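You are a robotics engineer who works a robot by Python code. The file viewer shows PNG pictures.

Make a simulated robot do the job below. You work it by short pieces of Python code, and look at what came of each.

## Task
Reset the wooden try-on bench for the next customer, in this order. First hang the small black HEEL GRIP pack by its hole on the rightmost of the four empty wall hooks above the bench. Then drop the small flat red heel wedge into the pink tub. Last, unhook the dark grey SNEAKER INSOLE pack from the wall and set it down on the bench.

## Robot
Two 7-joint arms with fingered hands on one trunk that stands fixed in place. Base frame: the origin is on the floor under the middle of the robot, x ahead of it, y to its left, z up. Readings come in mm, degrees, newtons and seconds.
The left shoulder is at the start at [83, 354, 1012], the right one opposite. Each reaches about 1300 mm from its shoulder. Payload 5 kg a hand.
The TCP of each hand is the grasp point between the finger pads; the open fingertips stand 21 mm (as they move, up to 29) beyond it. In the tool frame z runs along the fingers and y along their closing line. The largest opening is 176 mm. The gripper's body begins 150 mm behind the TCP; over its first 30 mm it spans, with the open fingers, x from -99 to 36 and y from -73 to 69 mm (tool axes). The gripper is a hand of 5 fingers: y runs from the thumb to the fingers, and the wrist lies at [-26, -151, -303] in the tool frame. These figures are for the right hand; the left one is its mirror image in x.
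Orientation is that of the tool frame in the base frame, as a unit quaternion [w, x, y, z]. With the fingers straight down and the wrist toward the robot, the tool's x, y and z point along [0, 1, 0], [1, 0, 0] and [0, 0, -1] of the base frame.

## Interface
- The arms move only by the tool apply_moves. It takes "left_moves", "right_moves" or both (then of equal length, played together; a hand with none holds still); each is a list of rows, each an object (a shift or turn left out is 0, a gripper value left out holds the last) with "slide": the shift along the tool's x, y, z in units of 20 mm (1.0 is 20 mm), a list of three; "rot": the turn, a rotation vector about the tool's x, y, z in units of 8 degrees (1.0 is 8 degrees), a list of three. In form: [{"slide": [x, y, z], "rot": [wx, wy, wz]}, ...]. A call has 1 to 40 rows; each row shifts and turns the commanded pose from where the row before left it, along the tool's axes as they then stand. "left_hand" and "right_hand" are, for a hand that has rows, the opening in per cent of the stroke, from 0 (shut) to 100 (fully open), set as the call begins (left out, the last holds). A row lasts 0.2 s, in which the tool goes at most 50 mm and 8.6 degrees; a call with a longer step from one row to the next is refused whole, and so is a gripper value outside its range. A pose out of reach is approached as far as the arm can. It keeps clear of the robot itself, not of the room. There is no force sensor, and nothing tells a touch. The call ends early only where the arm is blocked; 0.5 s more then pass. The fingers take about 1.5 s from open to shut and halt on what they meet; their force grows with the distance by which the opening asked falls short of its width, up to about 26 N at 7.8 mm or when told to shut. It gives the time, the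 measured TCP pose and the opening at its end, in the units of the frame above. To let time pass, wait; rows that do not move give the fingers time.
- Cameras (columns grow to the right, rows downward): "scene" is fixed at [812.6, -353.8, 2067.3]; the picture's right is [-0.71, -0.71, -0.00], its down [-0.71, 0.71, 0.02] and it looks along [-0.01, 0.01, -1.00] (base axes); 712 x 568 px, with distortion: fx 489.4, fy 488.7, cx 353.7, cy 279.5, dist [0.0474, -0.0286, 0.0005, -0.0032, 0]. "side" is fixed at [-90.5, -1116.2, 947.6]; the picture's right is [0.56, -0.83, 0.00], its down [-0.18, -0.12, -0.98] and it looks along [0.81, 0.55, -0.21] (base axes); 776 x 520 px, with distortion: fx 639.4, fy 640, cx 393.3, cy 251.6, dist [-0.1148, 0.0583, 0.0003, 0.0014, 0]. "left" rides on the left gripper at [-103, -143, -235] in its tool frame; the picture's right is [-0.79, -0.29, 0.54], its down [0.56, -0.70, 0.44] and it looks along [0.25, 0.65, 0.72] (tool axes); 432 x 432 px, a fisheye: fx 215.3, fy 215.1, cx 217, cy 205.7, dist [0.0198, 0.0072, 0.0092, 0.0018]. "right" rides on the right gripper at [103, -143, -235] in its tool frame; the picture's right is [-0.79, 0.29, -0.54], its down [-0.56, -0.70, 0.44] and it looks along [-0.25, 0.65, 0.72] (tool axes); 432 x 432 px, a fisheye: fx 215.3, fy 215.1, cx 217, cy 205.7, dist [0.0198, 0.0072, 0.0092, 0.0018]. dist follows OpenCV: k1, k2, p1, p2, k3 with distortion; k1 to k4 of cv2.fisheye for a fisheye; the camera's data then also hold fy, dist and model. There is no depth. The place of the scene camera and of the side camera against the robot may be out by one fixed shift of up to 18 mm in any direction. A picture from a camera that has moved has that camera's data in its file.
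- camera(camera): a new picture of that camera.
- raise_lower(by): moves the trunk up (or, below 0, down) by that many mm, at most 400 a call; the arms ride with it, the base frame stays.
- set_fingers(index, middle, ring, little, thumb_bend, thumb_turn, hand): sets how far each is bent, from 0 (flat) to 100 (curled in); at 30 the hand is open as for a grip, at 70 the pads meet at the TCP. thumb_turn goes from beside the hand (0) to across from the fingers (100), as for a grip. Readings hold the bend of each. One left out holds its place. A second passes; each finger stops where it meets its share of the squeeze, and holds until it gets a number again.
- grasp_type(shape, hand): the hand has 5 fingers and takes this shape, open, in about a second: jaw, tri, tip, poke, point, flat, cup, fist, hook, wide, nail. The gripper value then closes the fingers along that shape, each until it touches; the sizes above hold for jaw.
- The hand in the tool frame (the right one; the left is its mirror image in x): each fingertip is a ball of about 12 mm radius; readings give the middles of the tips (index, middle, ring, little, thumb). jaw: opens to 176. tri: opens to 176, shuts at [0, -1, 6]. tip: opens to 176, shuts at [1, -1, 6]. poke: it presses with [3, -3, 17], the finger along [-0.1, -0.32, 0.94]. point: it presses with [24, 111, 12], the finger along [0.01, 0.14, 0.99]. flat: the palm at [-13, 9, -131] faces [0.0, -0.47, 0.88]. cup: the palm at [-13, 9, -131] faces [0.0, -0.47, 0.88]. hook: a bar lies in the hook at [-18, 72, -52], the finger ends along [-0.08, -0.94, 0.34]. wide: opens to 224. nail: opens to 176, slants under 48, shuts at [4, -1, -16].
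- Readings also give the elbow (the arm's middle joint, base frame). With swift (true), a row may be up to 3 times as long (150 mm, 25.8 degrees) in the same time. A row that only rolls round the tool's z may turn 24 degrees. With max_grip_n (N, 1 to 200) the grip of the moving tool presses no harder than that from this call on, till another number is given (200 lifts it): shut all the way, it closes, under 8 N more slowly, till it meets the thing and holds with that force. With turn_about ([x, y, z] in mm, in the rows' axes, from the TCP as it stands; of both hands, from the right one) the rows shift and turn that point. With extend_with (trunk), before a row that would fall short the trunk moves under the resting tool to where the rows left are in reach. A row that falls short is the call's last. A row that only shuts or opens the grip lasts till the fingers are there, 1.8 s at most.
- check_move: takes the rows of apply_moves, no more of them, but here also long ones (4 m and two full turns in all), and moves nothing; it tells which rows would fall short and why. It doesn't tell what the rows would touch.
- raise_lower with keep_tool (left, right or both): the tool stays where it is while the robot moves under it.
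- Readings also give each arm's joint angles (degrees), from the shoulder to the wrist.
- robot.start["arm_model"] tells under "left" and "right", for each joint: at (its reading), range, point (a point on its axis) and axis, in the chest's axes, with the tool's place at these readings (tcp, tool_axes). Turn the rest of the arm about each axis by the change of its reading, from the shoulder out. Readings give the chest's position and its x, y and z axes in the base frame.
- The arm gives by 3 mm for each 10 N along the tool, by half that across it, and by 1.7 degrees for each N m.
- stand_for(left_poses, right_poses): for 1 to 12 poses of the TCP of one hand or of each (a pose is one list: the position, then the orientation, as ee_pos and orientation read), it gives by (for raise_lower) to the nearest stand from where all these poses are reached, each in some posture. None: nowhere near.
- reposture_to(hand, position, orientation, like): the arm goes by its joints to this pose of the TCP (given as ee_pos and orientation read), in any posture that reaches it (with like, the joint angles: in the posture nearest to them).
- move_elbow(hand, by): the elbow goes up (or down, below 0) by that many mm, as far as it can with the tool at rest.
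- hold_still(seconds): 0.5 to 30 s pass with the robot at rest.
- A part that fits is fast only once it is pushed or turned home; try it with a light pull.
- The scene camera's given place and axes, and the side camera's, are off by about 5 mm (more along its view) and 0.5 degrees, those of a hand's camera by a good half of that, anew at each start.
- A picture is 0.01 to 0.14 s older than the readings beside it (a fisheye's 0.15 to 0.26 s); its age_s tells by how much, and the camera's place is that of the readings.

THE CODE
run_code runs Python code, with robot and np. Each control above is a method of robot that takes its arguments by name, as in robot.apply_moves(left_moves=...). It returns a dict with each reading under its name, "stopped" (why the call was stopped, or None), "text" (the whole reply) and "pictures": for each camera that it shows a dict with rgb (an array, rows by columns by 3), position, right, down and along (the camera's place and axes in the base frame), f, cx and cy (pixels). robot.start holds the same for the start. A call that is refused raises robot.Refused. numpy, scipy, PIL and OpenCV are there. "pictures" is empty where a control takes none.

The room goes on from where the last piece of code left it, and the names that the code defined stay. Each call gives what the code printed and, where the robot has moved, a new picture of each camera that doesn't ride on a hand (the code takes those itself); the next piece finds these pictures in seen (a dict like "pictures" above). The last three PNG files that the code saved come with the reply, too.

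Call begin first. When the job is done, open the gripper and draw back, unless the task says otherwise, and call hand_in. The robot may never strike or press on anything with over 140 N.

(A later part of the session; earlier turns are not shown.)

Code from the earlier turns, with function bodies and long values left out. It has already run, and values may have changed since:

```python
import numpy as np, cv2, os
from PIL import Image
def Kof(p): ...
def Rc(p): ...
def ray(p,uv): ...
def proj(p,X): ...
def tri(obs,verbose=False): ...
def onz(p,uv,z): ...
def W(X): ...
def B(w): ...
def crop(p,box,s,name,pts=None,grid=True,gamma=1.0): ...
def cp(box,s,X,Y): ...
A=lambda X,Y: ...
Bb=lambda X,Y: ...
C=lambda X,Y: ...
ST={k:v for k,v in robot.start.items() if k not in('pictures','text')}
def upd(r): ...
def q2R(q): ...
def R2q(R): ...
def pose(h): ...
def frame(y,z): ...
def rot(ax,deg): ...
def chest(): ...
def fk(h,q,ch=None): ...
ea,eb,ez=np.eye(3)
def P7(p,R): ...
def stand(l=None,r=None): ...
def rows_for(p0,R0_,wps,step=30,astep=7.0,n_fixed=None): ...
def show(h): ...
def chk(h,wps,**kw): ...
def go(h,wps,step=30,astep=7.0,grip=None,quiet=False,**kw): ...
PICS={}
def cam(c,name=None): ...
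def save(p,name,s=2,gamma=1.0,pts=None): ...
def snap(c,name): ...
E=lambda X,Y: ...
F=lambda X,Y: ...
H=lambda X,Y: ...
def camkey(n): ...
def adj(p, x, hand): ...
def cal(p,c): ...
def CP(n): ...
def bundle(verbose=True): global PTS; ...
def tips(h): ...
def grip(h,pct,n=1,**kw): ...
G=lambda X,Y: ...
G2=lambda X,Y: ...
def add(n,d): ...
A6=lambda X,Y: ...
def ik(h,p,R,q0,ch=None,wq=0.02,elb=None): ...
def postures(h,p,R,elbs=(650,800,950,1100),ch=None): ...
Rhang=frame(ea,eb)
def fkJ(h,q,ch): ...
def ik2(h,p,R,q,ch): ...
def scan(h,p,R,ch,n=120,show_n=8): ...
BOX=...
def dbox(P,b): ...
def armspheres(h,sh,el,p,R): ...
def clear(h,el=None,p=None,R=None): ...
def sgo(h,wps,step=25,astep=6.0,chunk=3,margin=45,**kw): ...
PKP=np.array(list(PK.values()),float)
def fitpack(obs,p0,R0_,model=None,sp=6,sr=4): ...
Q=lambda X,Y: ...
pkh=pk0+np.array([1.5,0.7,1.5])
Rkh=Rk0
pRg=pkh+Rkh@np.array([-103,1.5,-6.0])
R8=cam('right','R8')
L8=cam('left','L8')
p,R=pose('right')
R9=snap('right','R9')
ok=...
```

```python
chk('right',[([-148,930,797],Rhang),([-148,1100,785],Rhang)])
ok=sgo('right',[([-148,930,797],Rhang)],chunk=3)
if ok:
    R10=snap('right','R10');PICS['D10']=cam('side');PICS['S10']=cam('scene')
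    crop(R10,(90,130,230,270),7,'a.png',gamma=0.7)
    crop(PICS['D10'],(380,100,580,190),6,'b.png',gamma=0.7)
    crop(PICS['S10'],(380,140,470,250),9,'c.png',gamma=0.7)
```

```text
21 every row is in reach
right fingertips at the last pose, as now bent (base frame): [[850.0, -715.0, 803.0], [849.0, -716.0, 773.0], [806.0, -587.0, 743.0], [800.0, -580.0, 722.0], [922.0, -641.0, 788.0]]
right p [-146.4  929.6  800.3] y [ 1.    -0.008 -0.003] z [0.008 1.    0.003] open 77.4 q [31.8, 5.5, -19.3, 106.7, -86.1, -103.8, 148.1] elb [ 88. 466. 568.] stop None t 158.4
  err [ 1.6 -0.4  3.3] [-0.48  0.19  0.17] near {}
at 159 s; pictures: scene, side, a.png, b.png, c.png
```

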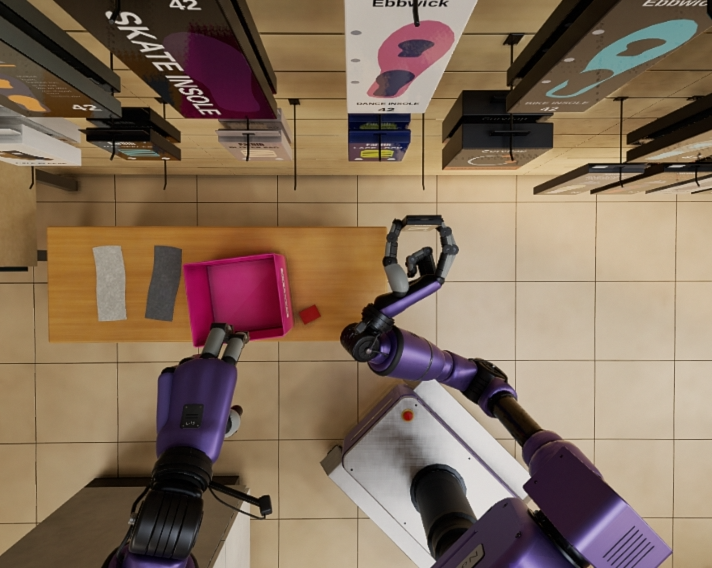

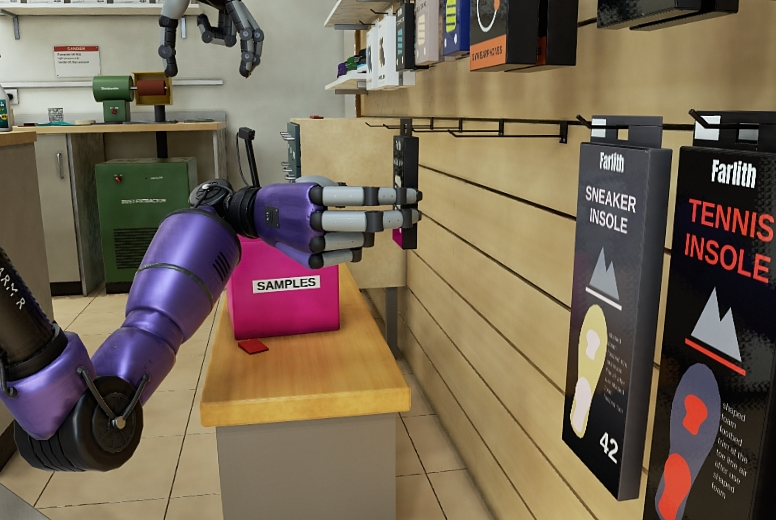

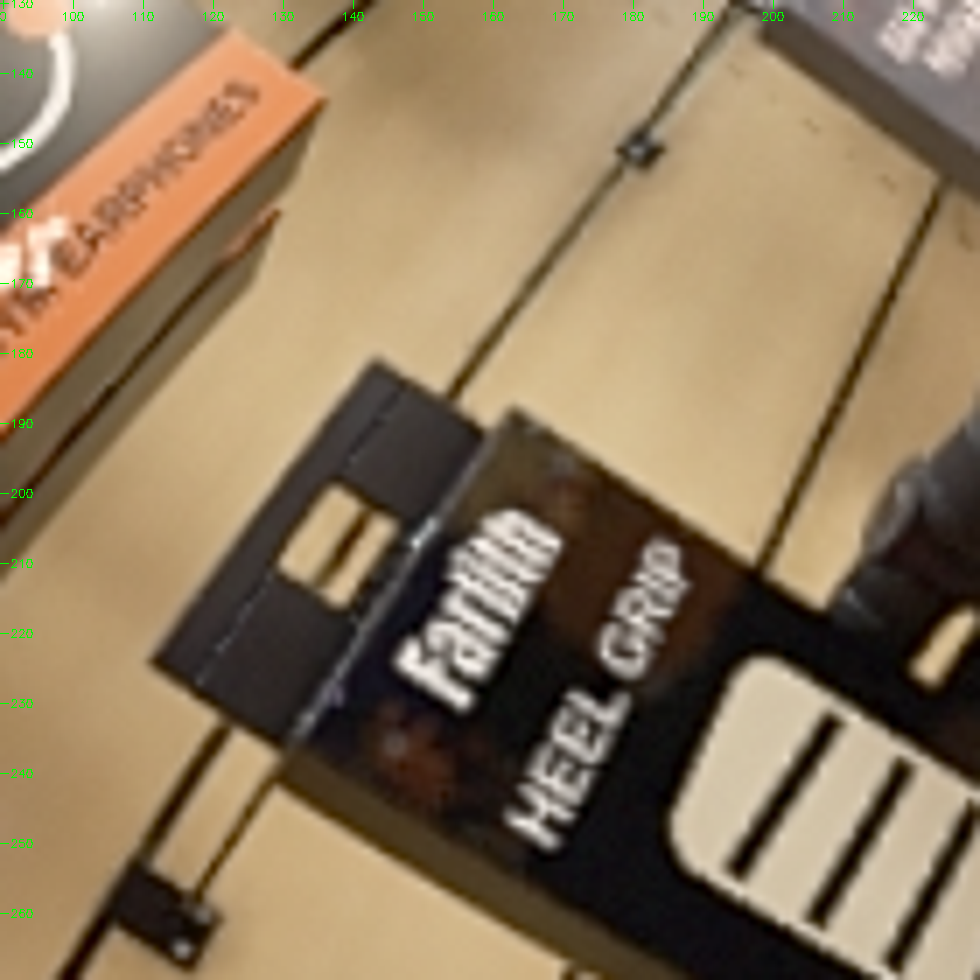

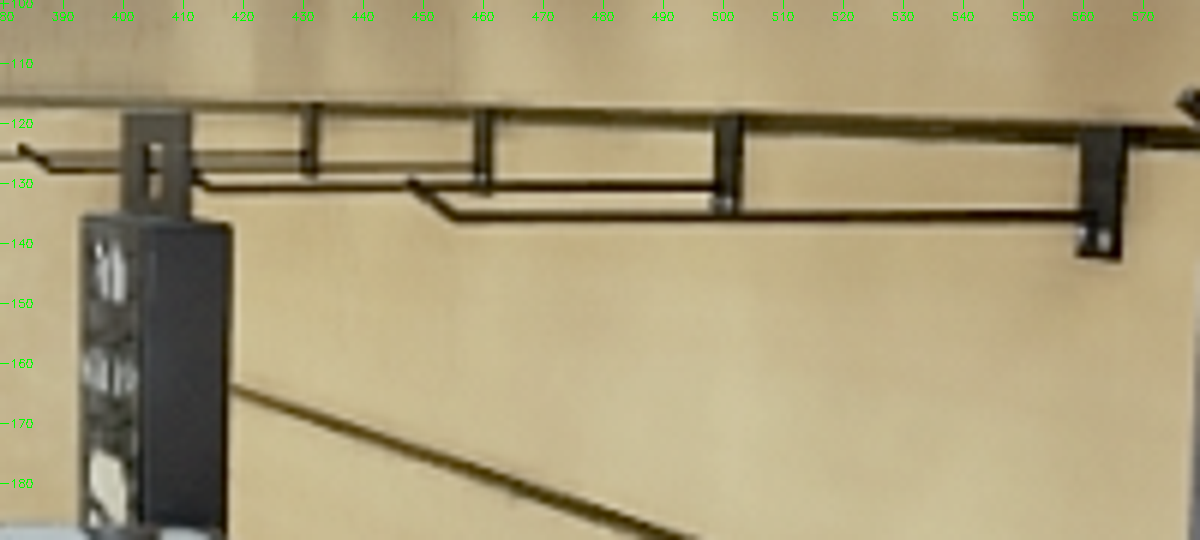

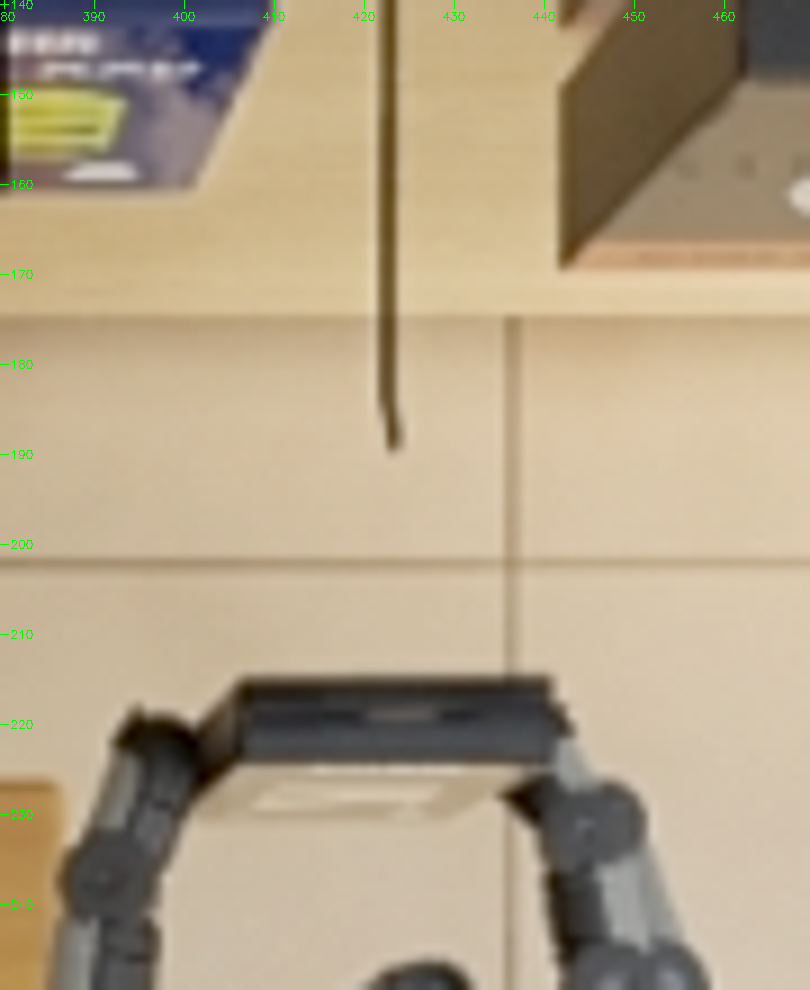

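```python
Dc=lambda X,Y:cp((380,100),6,X,Y);Sc=lambda X,Y:cp((380,140),9,X,Y);Rcp=lambda X,Y:cp((90,130),7,X,Y)
D,S,Rr=CP('D10'),CP('S10'),CP('R10')
tip=W(tri([(D,Dc(411,183)),(S,Sc(394,446))],True));bend=W(tri([(D,Dc(455,217)),(S,Sc(388,402))],True));print('tip',tip,'bend',bend)
d=W(ray(D,Dc(1080,215)));o=W(D['position']);print('rod end',o+d*(bend[0]-o[0])/d[0])
hole=W(tri([(D,Dc(156,171)),(S,Sc(399,715))],True));print('hole',hole)
hole2=W(tri([(D,Dc(156,171)),(S,Sc(399,715)),(Rr,Rcp(338,546))],True));print('hole2',hole2)
for Y in(142,199):
    d=W(ray(D,Dc(156,Y)));print(o+d*(hole[0]-o[0])/d[0])
print('body corners',W(tri([(D,Dc(232,225)),(S,Sc(552,678))],True)),W(tri([(D,Dc(82,216)),(S,Sc(243,760))],True)))
p,R=pose('right');print('hole in tool',(hole-p)@R,(hole2-p)@R)
print('hook in hand cam',proj(Rr,B([tip,bend,bend+[0,100,0],bend+[0,185,0]])),Rcp(195,898),Rcp(345,550))
```

```text
res [[-0.0, 0.0], [0.0, -0.0]]
res [[0.1, -0.0], [-0.0, 0.1]]
tip [-148.081 1007.394  912.544] bend [-148.408 1020.113  903.469]
rod end [-148.408 1202.276  903.823]
res [[-0.0, 0.0], [0.0, -0.0]]
hole [-147.362  937.269  915.991]
res [[-0.0, 0.4], [0.2, 0.1], [-0.7, 0.1]]
hole2 [-146.718  937.094  915.319]
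[-147.362  937.266  923.575]
[-147.362  937.307  908.657]
res [[-0.1, 0.0], [0.0, -0.0]]
res [[0.6, -0.1], [-0.1, 0.4]]
body corners [-105.323  948.025  903.178] [-186.745  925.994  903.134]
hole in tool [115.787  -1.059   7.734] [115.116  -0.414   7.557]
hook in hand cam [[127.625 229.109]
 [130.783 235.136]
 [120.94  251.465]
 [115.433 260.84 ]] (117.35714285714286, 257.7857142857143) (138.78571428571428, 208.07142857142856)
at 159 s; pictures: none, as the robot has not moved
```

```python
hT=np.array([115.6,-0.9,7.7])
def hole_to(h,step=8,n=2,tol=0.8):
    for i in range(n):
        go('right',(np.array(h)-Rhang@hT,Rhang),step=step,quiet=True)
        p,R=pose('right');e=p+R@hT-h
        if np.abs(e).max()<tol:break
    show('right');print('hole at',p+R@hT)
def look(n):
    snap('right','R'+n);PICS['D'+n]=cam('side');PICS['S'+n]=cam('scene')
    crop(PICS['R'+n],(100,170,190,260),10,'a.png',gamma=0.7)
    crop(PICS['D'+n],(420,105,520,160),11,'b.png',gamma=0.7)
    crop(PICS['S'+n],(390,140,460,215),11,'c.png',gamma=0.7)
ok=sgo('right',(np.array([-148.3,985,910.5])-Rhang@hT,Rhang),step=15)
hole_to([-148.3,997,910.3]);look('11')
```

```text
right p [-148.1  977.6  793.5] y [ 1.    -0.009  0.005] z [0.009 1.    0.005] open 77.8 q [34.0, 7.4, -17.2, 102.5, -82.6, -101.5, 150.3] elb [ 85. 492. 577.] stop None t 160.6
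  err [-0.7  0.3 -1.4] [-0.51  0.3  -0.31] near {'hook4': 147}
right p [-147.5  989.9  794. ] y [ 1.     0.004 -0.002] z [-0.004  1.     0.004] open 77.5 q [34.4, 7.8, -16.4, 102.1, -81.4, -100.4, 150.8] elb [ 83. 495. 582.] stop None t 161.9
hole at [-148.248  997.192  909.631]
at 162 s; pictures: scene, side, a.png, b.png, c.png
```

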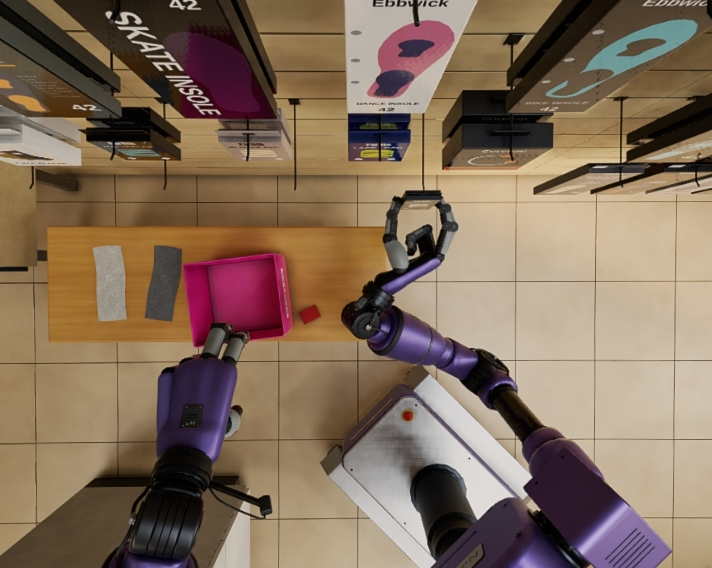

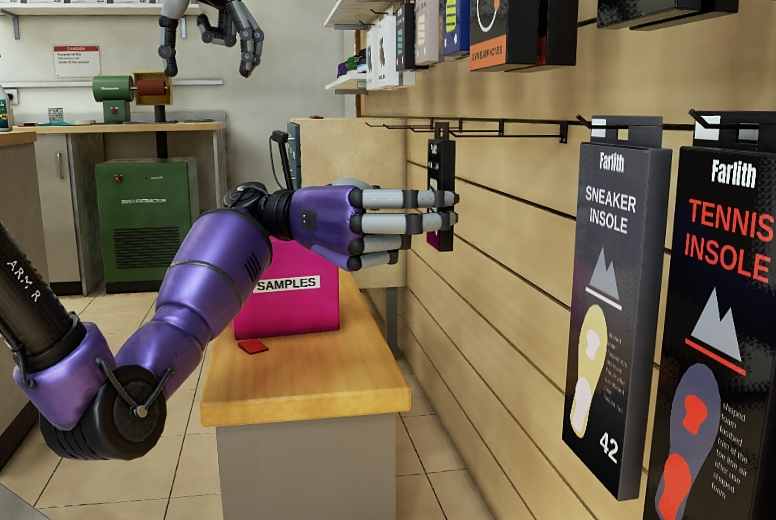

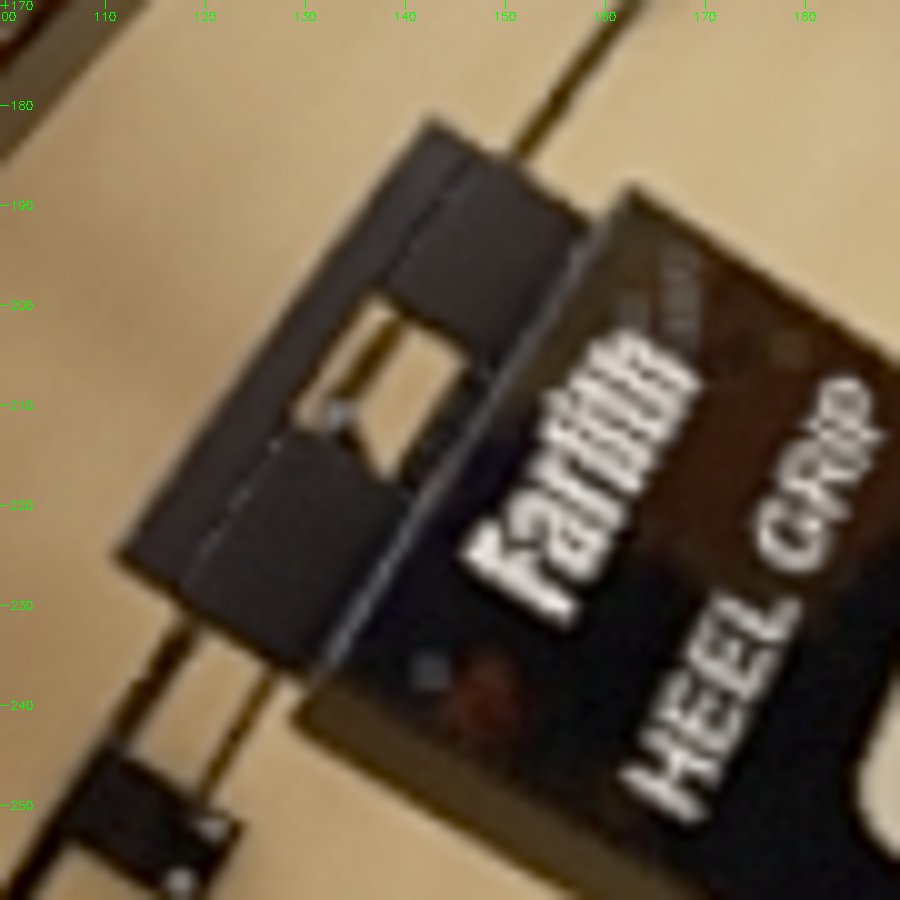

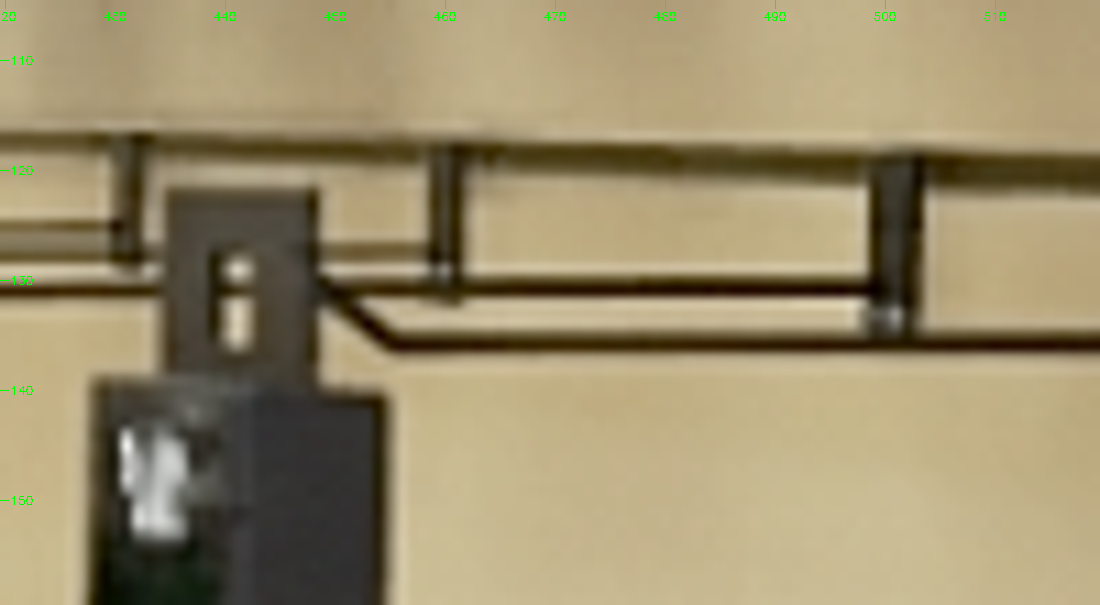

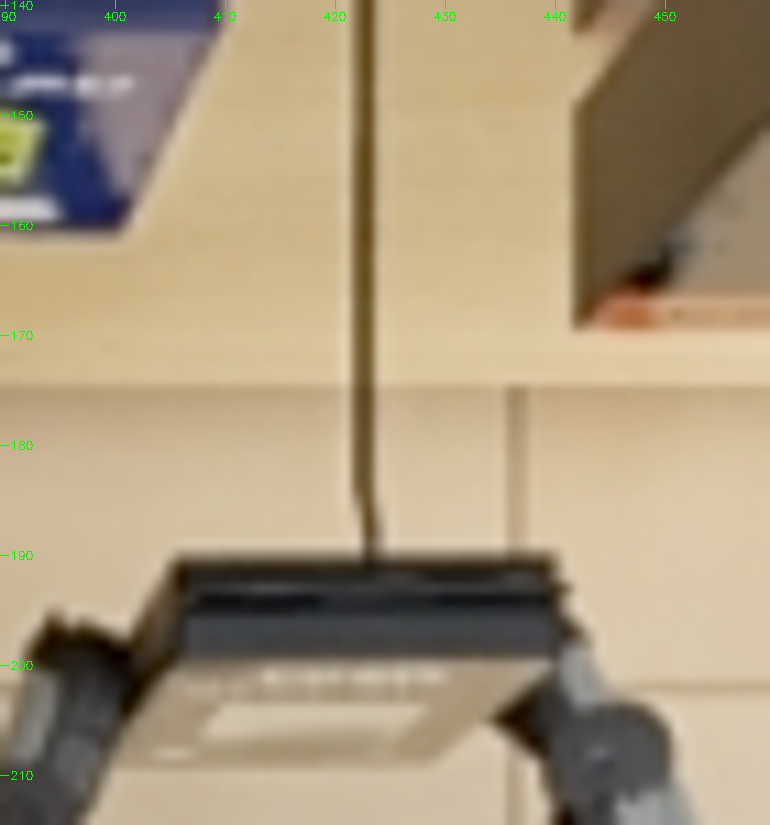

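```python
hole_to([-148.3,1009,910.8],step=4,n=1)
hole_to([-148.3,1016,907],step=4,n=1)
hole_to([-148.3,1025,904],step=4,n=1)
hole_to([-148.3,1040,903.5],step=5,n=1)
look('12')
```

```text
right p [-147.4 1001.3  794.7] y [ 1.    -0.004  0.005] z [ 0.004  1.    -0.004] open 77.5 q [35.4, 7.9, -15.7, 100.8, -80.9, -100.0, 150.5] elb [ 82. 502. 581.] stop None t 163.5
hole at [-148.852 1009.517  910.262]
right p [-146.3 1008.1  791. ] y [ 1.    -0.004  0.005] z [ 0.004  1.    -0.004] open 77.5 q [35.5, 8.1, -15.3, 100.0, -80.5, -99.5, 151.2] elb [ 85. 504. 584.] stop None t 164.3
hole at [-147.721 1016.306  906.562]
right p [-149.1 1017.7  789.2] y [ 1.     0.006 -0.005] z [-0.006  1.     0.007] open 77.5 q [35.8, 8.3, -14.9, 99.0, -79.9, -98.6, 152.6] elb [ 81. 505. 585.] stop None t 165.4
hole at [-149.548 1024.591  904.856]
right p [-147.2 1032.   787.3] y [ 1.     0.004 -0.001] z [-0.004  1.    -0.005] open 77.5 q [36.6, 8.6, -14.1, 97.7, -79.1, -97.9, 152.7] elb [ 80. 514. 590.] stop None t 166.2
hole at [-148.04  1040.226  902.861]
at 167 s; pictures: scene, side, a.png, b.png, c.png
```

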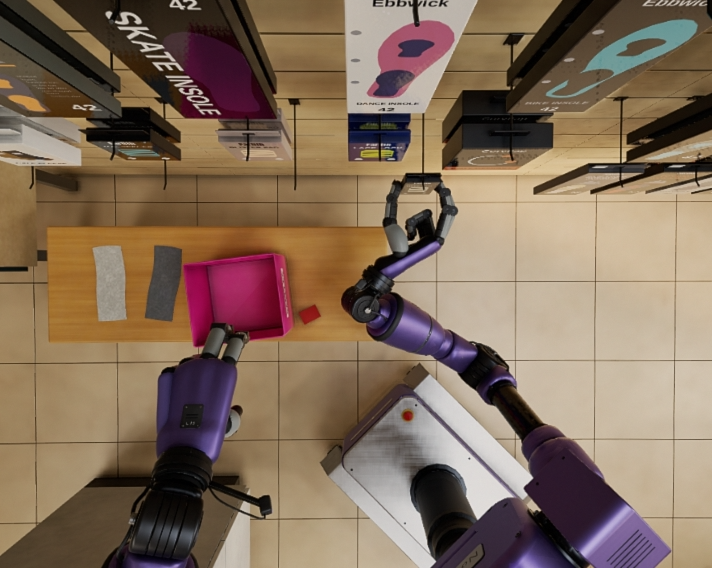

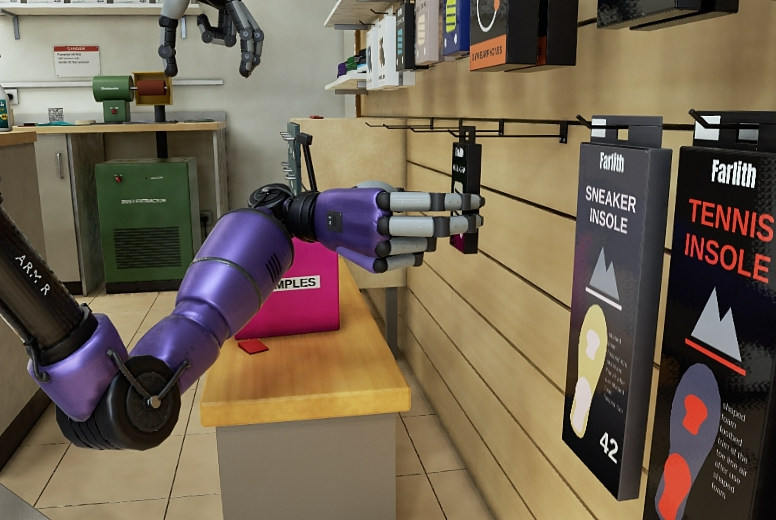

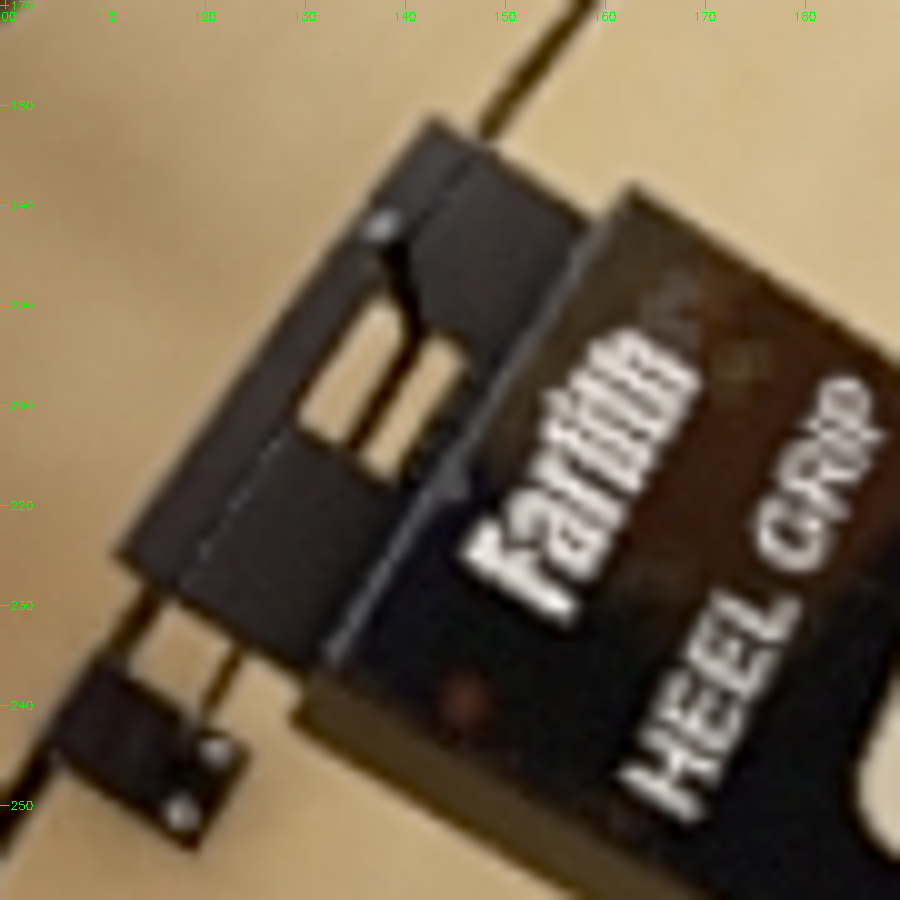

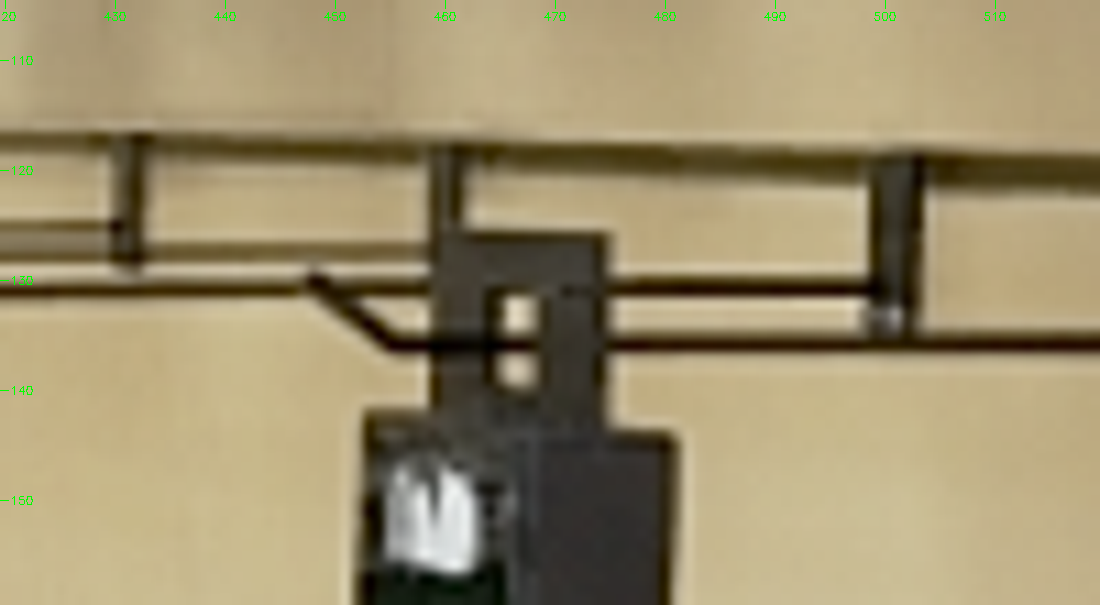

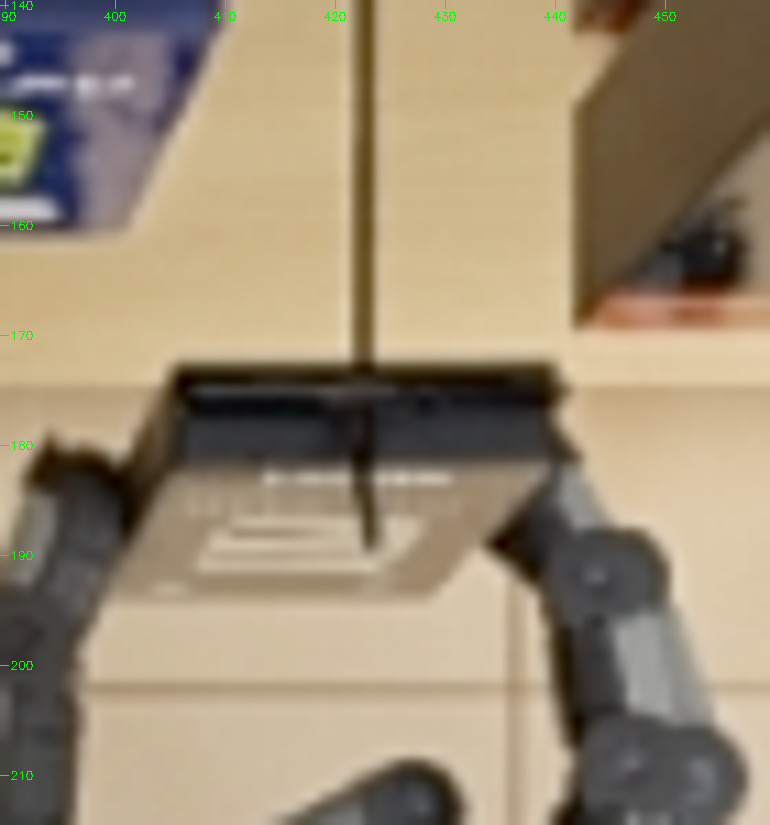

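```python
hole_to([-148.3,1095,903],step=8,n=1)
hole_to([-148.3,1095,898.8],step=3,n=1)
grip('right',50,3);grip('right',70,3)
upd(robot.hold_still(seconds=1.0))
p,R=pose('right')
ok=sgo('right',(p+[0,-170,0],Rhang),step=20,chunk=4)
look('13')
crop(PICS['D13'],(430,105,590,270),6,'b.png',gamma=0.7);crop(PICS['R13'],(60,140,300,380),4,'a.png',gamma=0.7)
```

```text
right p [-147.4 1087.1  787.9] y [ 1.    -0.008 -0.003] z [ 0.008  1.    -0.001] open 77.4 q [40.5, 10.1, -12.1, 91.1, -76.5, -95.3, 155.4] elb [ 70. 539. 608.] stop None t 168.8
hole at [-147.899 1094.937  903.493]
right p [-147.3 1087.6  783.5] y [1.    0.002 0.009] z [-0.002  1.     0.008] open 77.4 q [39.9, 10.5, -12.4, 90.9, -76.7, -94.7, 156.0] elb [ 77. 545. 607.] stop None t 169.5
hole at [-149.224 1094.345  899.147]
right tri open 87.9 [[14.9, 56.0, 6.9], [-15.5, 56.8, 6.4], [-44.9, -12.1, -98.1], [-63.2, -13.9, -109.2], [0.5, -57.9, 4.7]] [50.0, 50.0, 96.0, 96.0, 50.0, 100.0] None
right tri open 121.8 [[15.5, 74.0, 7.0], [-14.6, 73.9, 6.3], [-43.3, -12.5, -96.5], [-62.3, -14.4, -108.2], [-0.2, -76.7, 5.0]] [42.0, 42.0, 95.0, 96.0, 43.0, 99.0] None
right p [-146.7  918.1  783.4] y [ 1.     0.002 -0.002] z [-0.002  1.    -0.002] open 121.8 q [30.1, 5.6, -20.3, 107.5, -85.9, -104.3, 149.0] elb [ 98. 457. 561.] stop None t 177.8
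  err [0.6 0.5 0.1] [ 0.1  -0.14  0.12] near {}
at 178 s; pictures: scene, side, c.png, b.png, a.png
```

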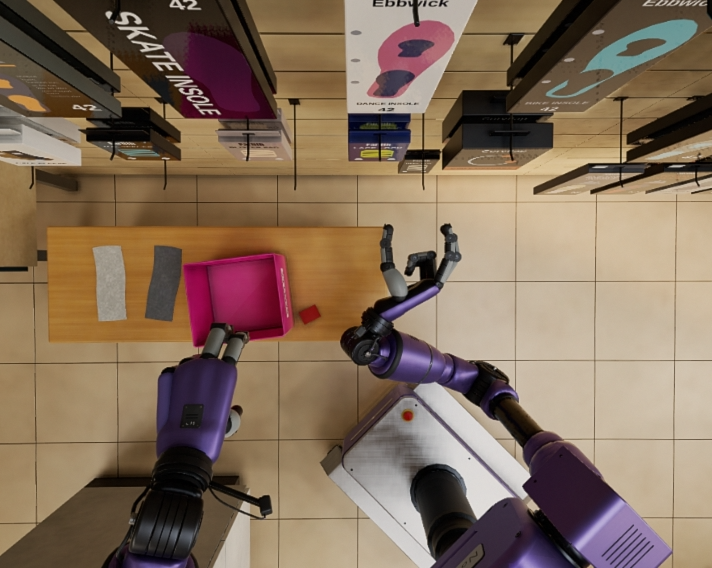

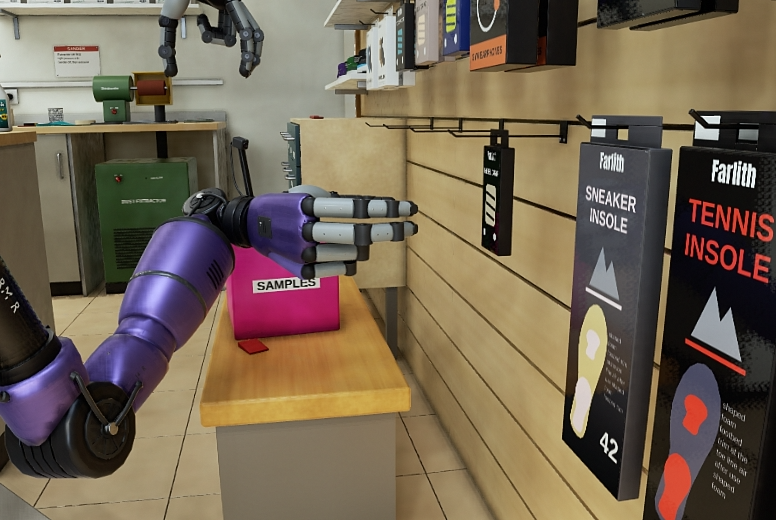

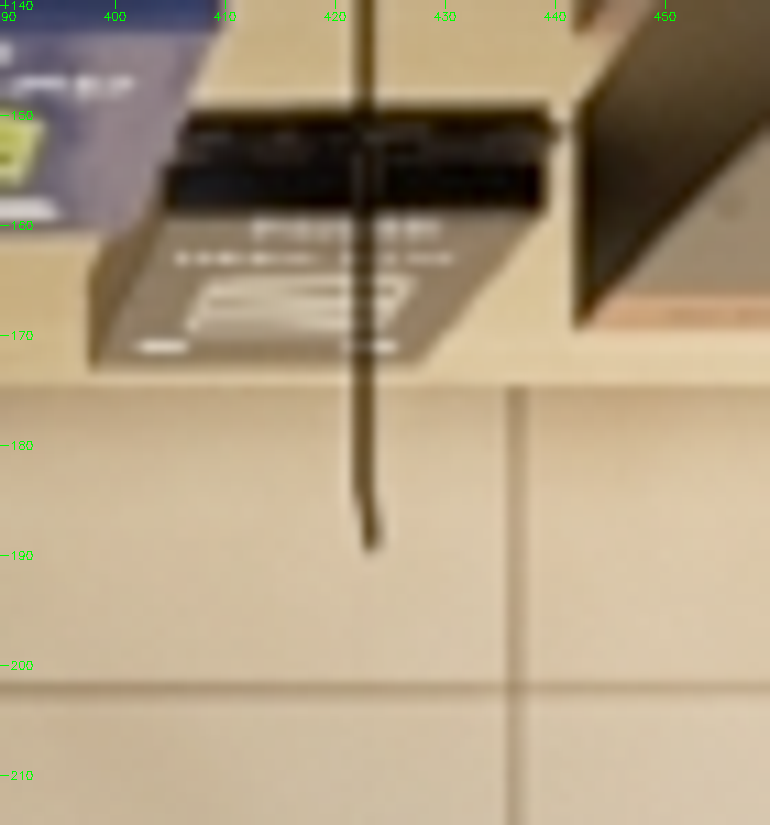

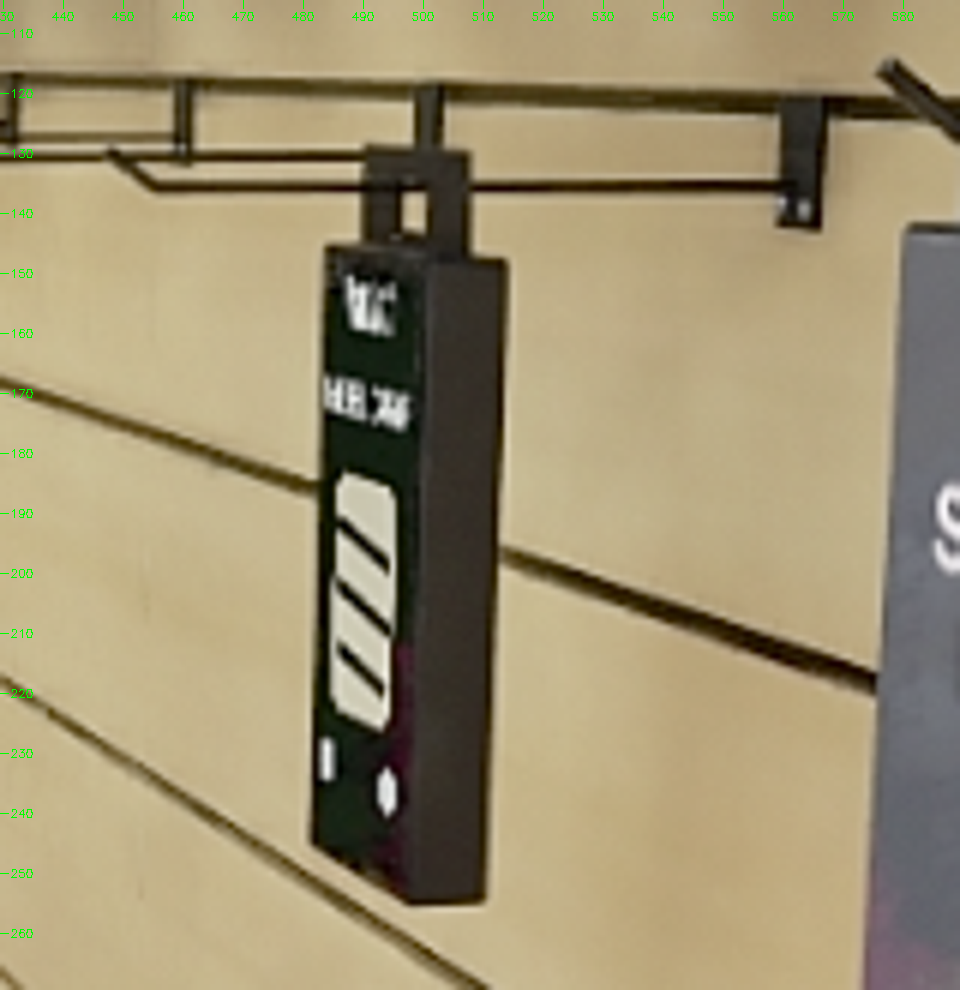

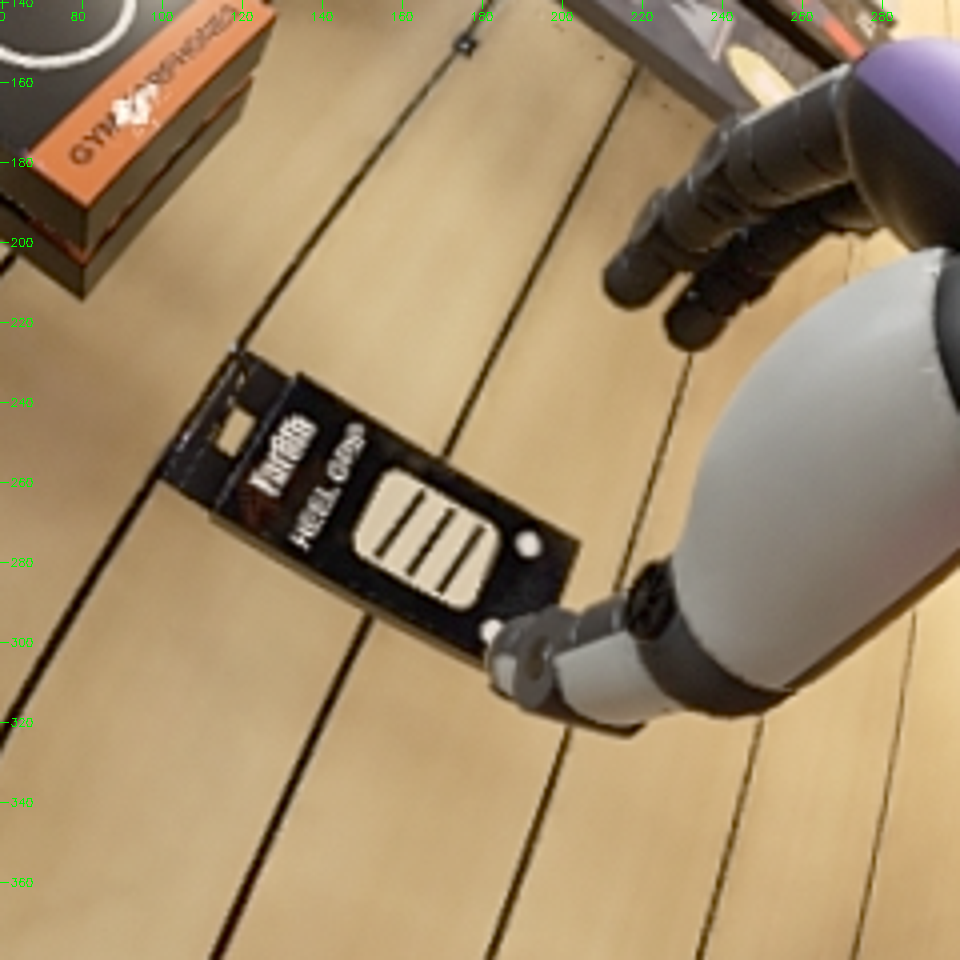

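```python
BOX['heel']=([-192,1080,710],[-105,1110,920])
ok=sgo('left',([-830,590,1080],frame(eb,-ez)),chunk=3)
nW=np.array([-0.434,0.901,0]);lW=np.array([0.901,0.434,0])
RW0=frame(nW,-ez);RW=rot(nW,10)@RW0;print(RW)
print('wedge');scan('right',[-463,669.5,455],RW,chest())
print('drop');scan('right',[-650,735,700],frame([-.8,.6,0],-ez),chest())
chk('right',[([-200,800,790],frame([-.2,1,0],[-1,-.2,0])),([-330,720,620],RW),([-463,669.5,540],RW),([-463,669.5,455],RW)],step=45,astep=8.5)
chk('right',[([-300,760,650],RW),([-463,669.5,540],RW),([-463,669.5,455],RW)],step=45,astep=8.5)
```

```text
left p [-830.6  591.  1079.6] y [ 0.004  1.    -0.001] z [ 0.013 -0.001 -1.   ] open 126.0 q [128.9, 20.3, -93.3, 50.0, 113.9, -72.8, -13.6] elb [-713.   13. 1234.] stop None t 182.4
  err [-0.6  1.  -0.4] [ 0.05 -0.72  0.23] near {}
[[-0.887 -0.434 -0.156]
 [-0.427  0.901 -0.075]
 [ 0.174 -0.    -0.985]]
wedge
   margin 40 elb [ 58. 770. 904.] q [  88.   32. -105.  104.   31.  -72.  113.]
   margin 33 elb [115. 704. 738.] q [ 61.  31. -70. 104.  18. -82.  90.]
   margin 28 elb [ 95. 491. 575.] q [ 34.   9. -31. 104.  -5. -87.  54.]
   margin 19 elb [ -13.  761. 1028.] q [ 106.   24. -128.  104. -143.   61.  -50.]
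   margin 8 elb [ 97. 742. 805.] q [  72.   33.  -85.  104. -156.   79.  -80.]
   margin 2 elb [ -85.  712. 1115.] q [ 117.   13. -145.  104.   40.  -51.  145.]
   margin 2 elb [ 31. 346. 558.] q [  26.   -9.  -14.  104.  162.   82. -147.]
drop
   margin 42 elb [ -57.  737. 1006.] q [101.  19. -89.  78.  57. -67.  57.]
   margin 42 elb [ -58.  737. 1034.] q [ 104.   19.  -95.   78. -119.   64. -121.]
   margin 32 elb [-75. 691. 859.] q [ 81.  13. -57.  78.  36. -83.  41.]
   margin 28 elb [ -76.  710. 1146.] q [ 119.   15. -119.   77.   76.  -49.   66.]
   margin 24 elb [-69. 705. 883.] q [  84.   15.  -62.   78. -140.   80. -136.]
   margin 15 elb [ -96.  676. 1200.] q [ 126.   10. -132.   77.  -95.   40. -112.]
   margin 13 elb [-157.  521.  746.] q [ 64. -10. -17.  77.  -1. -92.  12.]
28 every row is in reach
right fingertips at the last pose, as now bent (base frame): [[878.0, -156.0, 450.0], [868.0, -184.0, 445.0], [770.0, -198.0, 543.0], [762.0, -218.0, 550.0], [731.0, -120.0, 450.0]]
23 every row is in reach
right fingertips at the last pose, as now bent (base frame): [[877.0, -156.0, 451.0], [868.0, -184.0, 445.0], [770.0, -198.0, 543.0], [762.0, -218.0, 550.0], [731.0, -120.0, 450.0]]
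at 182 s; pictures: scene, side
```

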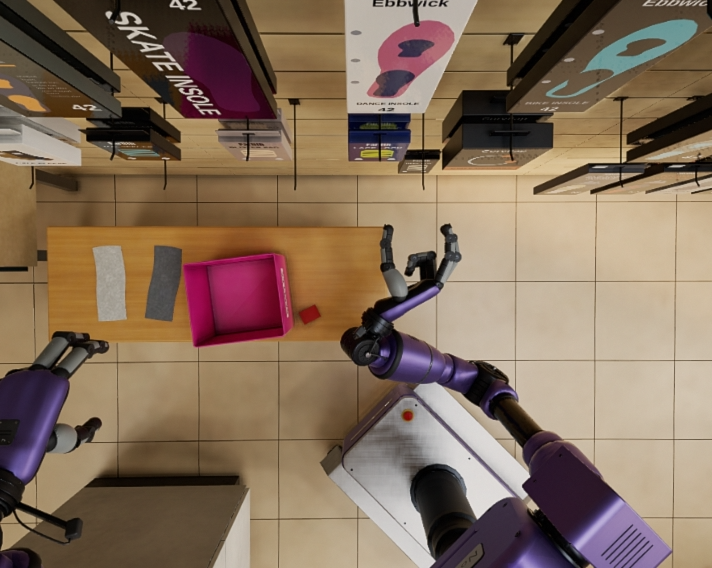

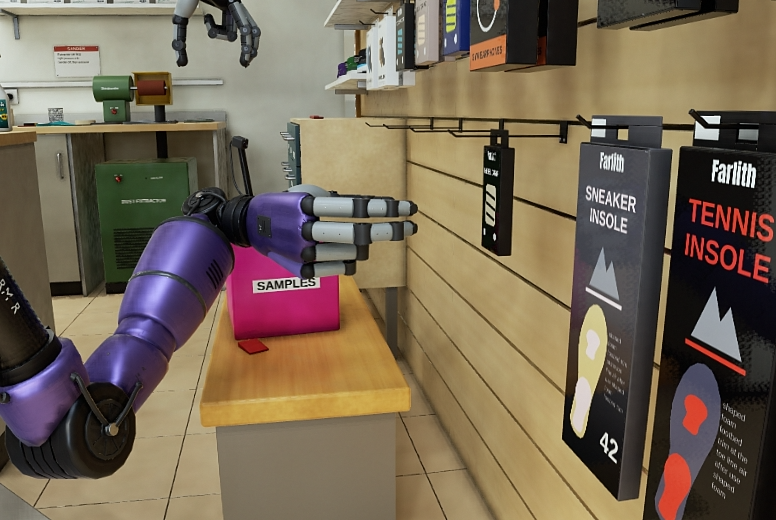

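```python
ok=sgo('right',[([-260,740,660],RW)],chunk=3)
if ok:
    upd(robot.grasp_type(shape='nail',hand='right'))
    ims=[];ims2=[]
    for pct in(36,32,28,24):
        grip('right',pct,3)
        p,R=pose('right');d=cal(cam('side'),'side');c=proj(d,B(p)).round().astype(int)
        ims.append(d['rgb'][c[1]-45:c[1]+15,c[0]-45:c[0]+45])
        ims2.append(cam('right')['rgb'][190:320,160:290])
    f=lambda ims,s,n:Image.fromarray((255*(np.vstack([np.hstack(ims[:2]),np.hstack(ims[2:])])/255.)**.7).astype(np.uint8)).resize((ims[0].shape[1]*2*s,ims[0].shape[0]*2*s),Image.BICUBIC).save(n)
    f(ims,8,'a.png');f(ims2,4,'b.png')
```

```text
right p [-262.4  741.7  659.4] y [-0.435  0.9    0.002] z [-0.158 -0.074 -0.985] open 121.8 q [37.4, 32.0, -17.8, 132.7, 21.6, -107.3, 55.1] elb [229. 632. 652.] stop None t 192.2
  err [-2.4  1.7 -0.6] [-0.1   0.06 -0.08] near {}
right nail open 67.2 [[2.4, 32.0, -3.0], [-14.6, -6.7, -94.0], [-43.4, -11.1, -107.1], [-63.6, -12.1, -117.5], [0.9, -34.0, 1.7]] [65.0, 97.0, 99.0, 100.0, 56.0, 100.0] None
right nail open 56.3 [[1.5, 39.7, -6.8], [-14.7, -5.9, -82.4], [-43.8, -12.2, -96.5], [-64.0, -13.8, -107.9], [-0.2, -40.8, -9.7]] [63.0, 93.0, 95.0, 96.0, 48.0, 100.0] None
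right nail open 49.1 [[2.0, 36.8, -12.4], [-14.4, -7.1, -83.7], [-42.4, -12.1, -97.4], [-64.0, -13.8, -107.9], [2.0, -38.3, -15.3]] [67.0, 93.0, 95.0, 96.0, 35.0, 100.0] None
right nail open 40.8 [[3.4, 33.9, -15.0], [-15.2, -6.3, -81.9], [-42.4, -12.1, -97.4], [-64.0, -13.8, -107.9], [2.4, -35.3, -16.9]] [70.0, 93.0, 95.0, 96.0, 35.0, 100.0] None
at 200 s; pictures: scene, side, a.png, b.png
```

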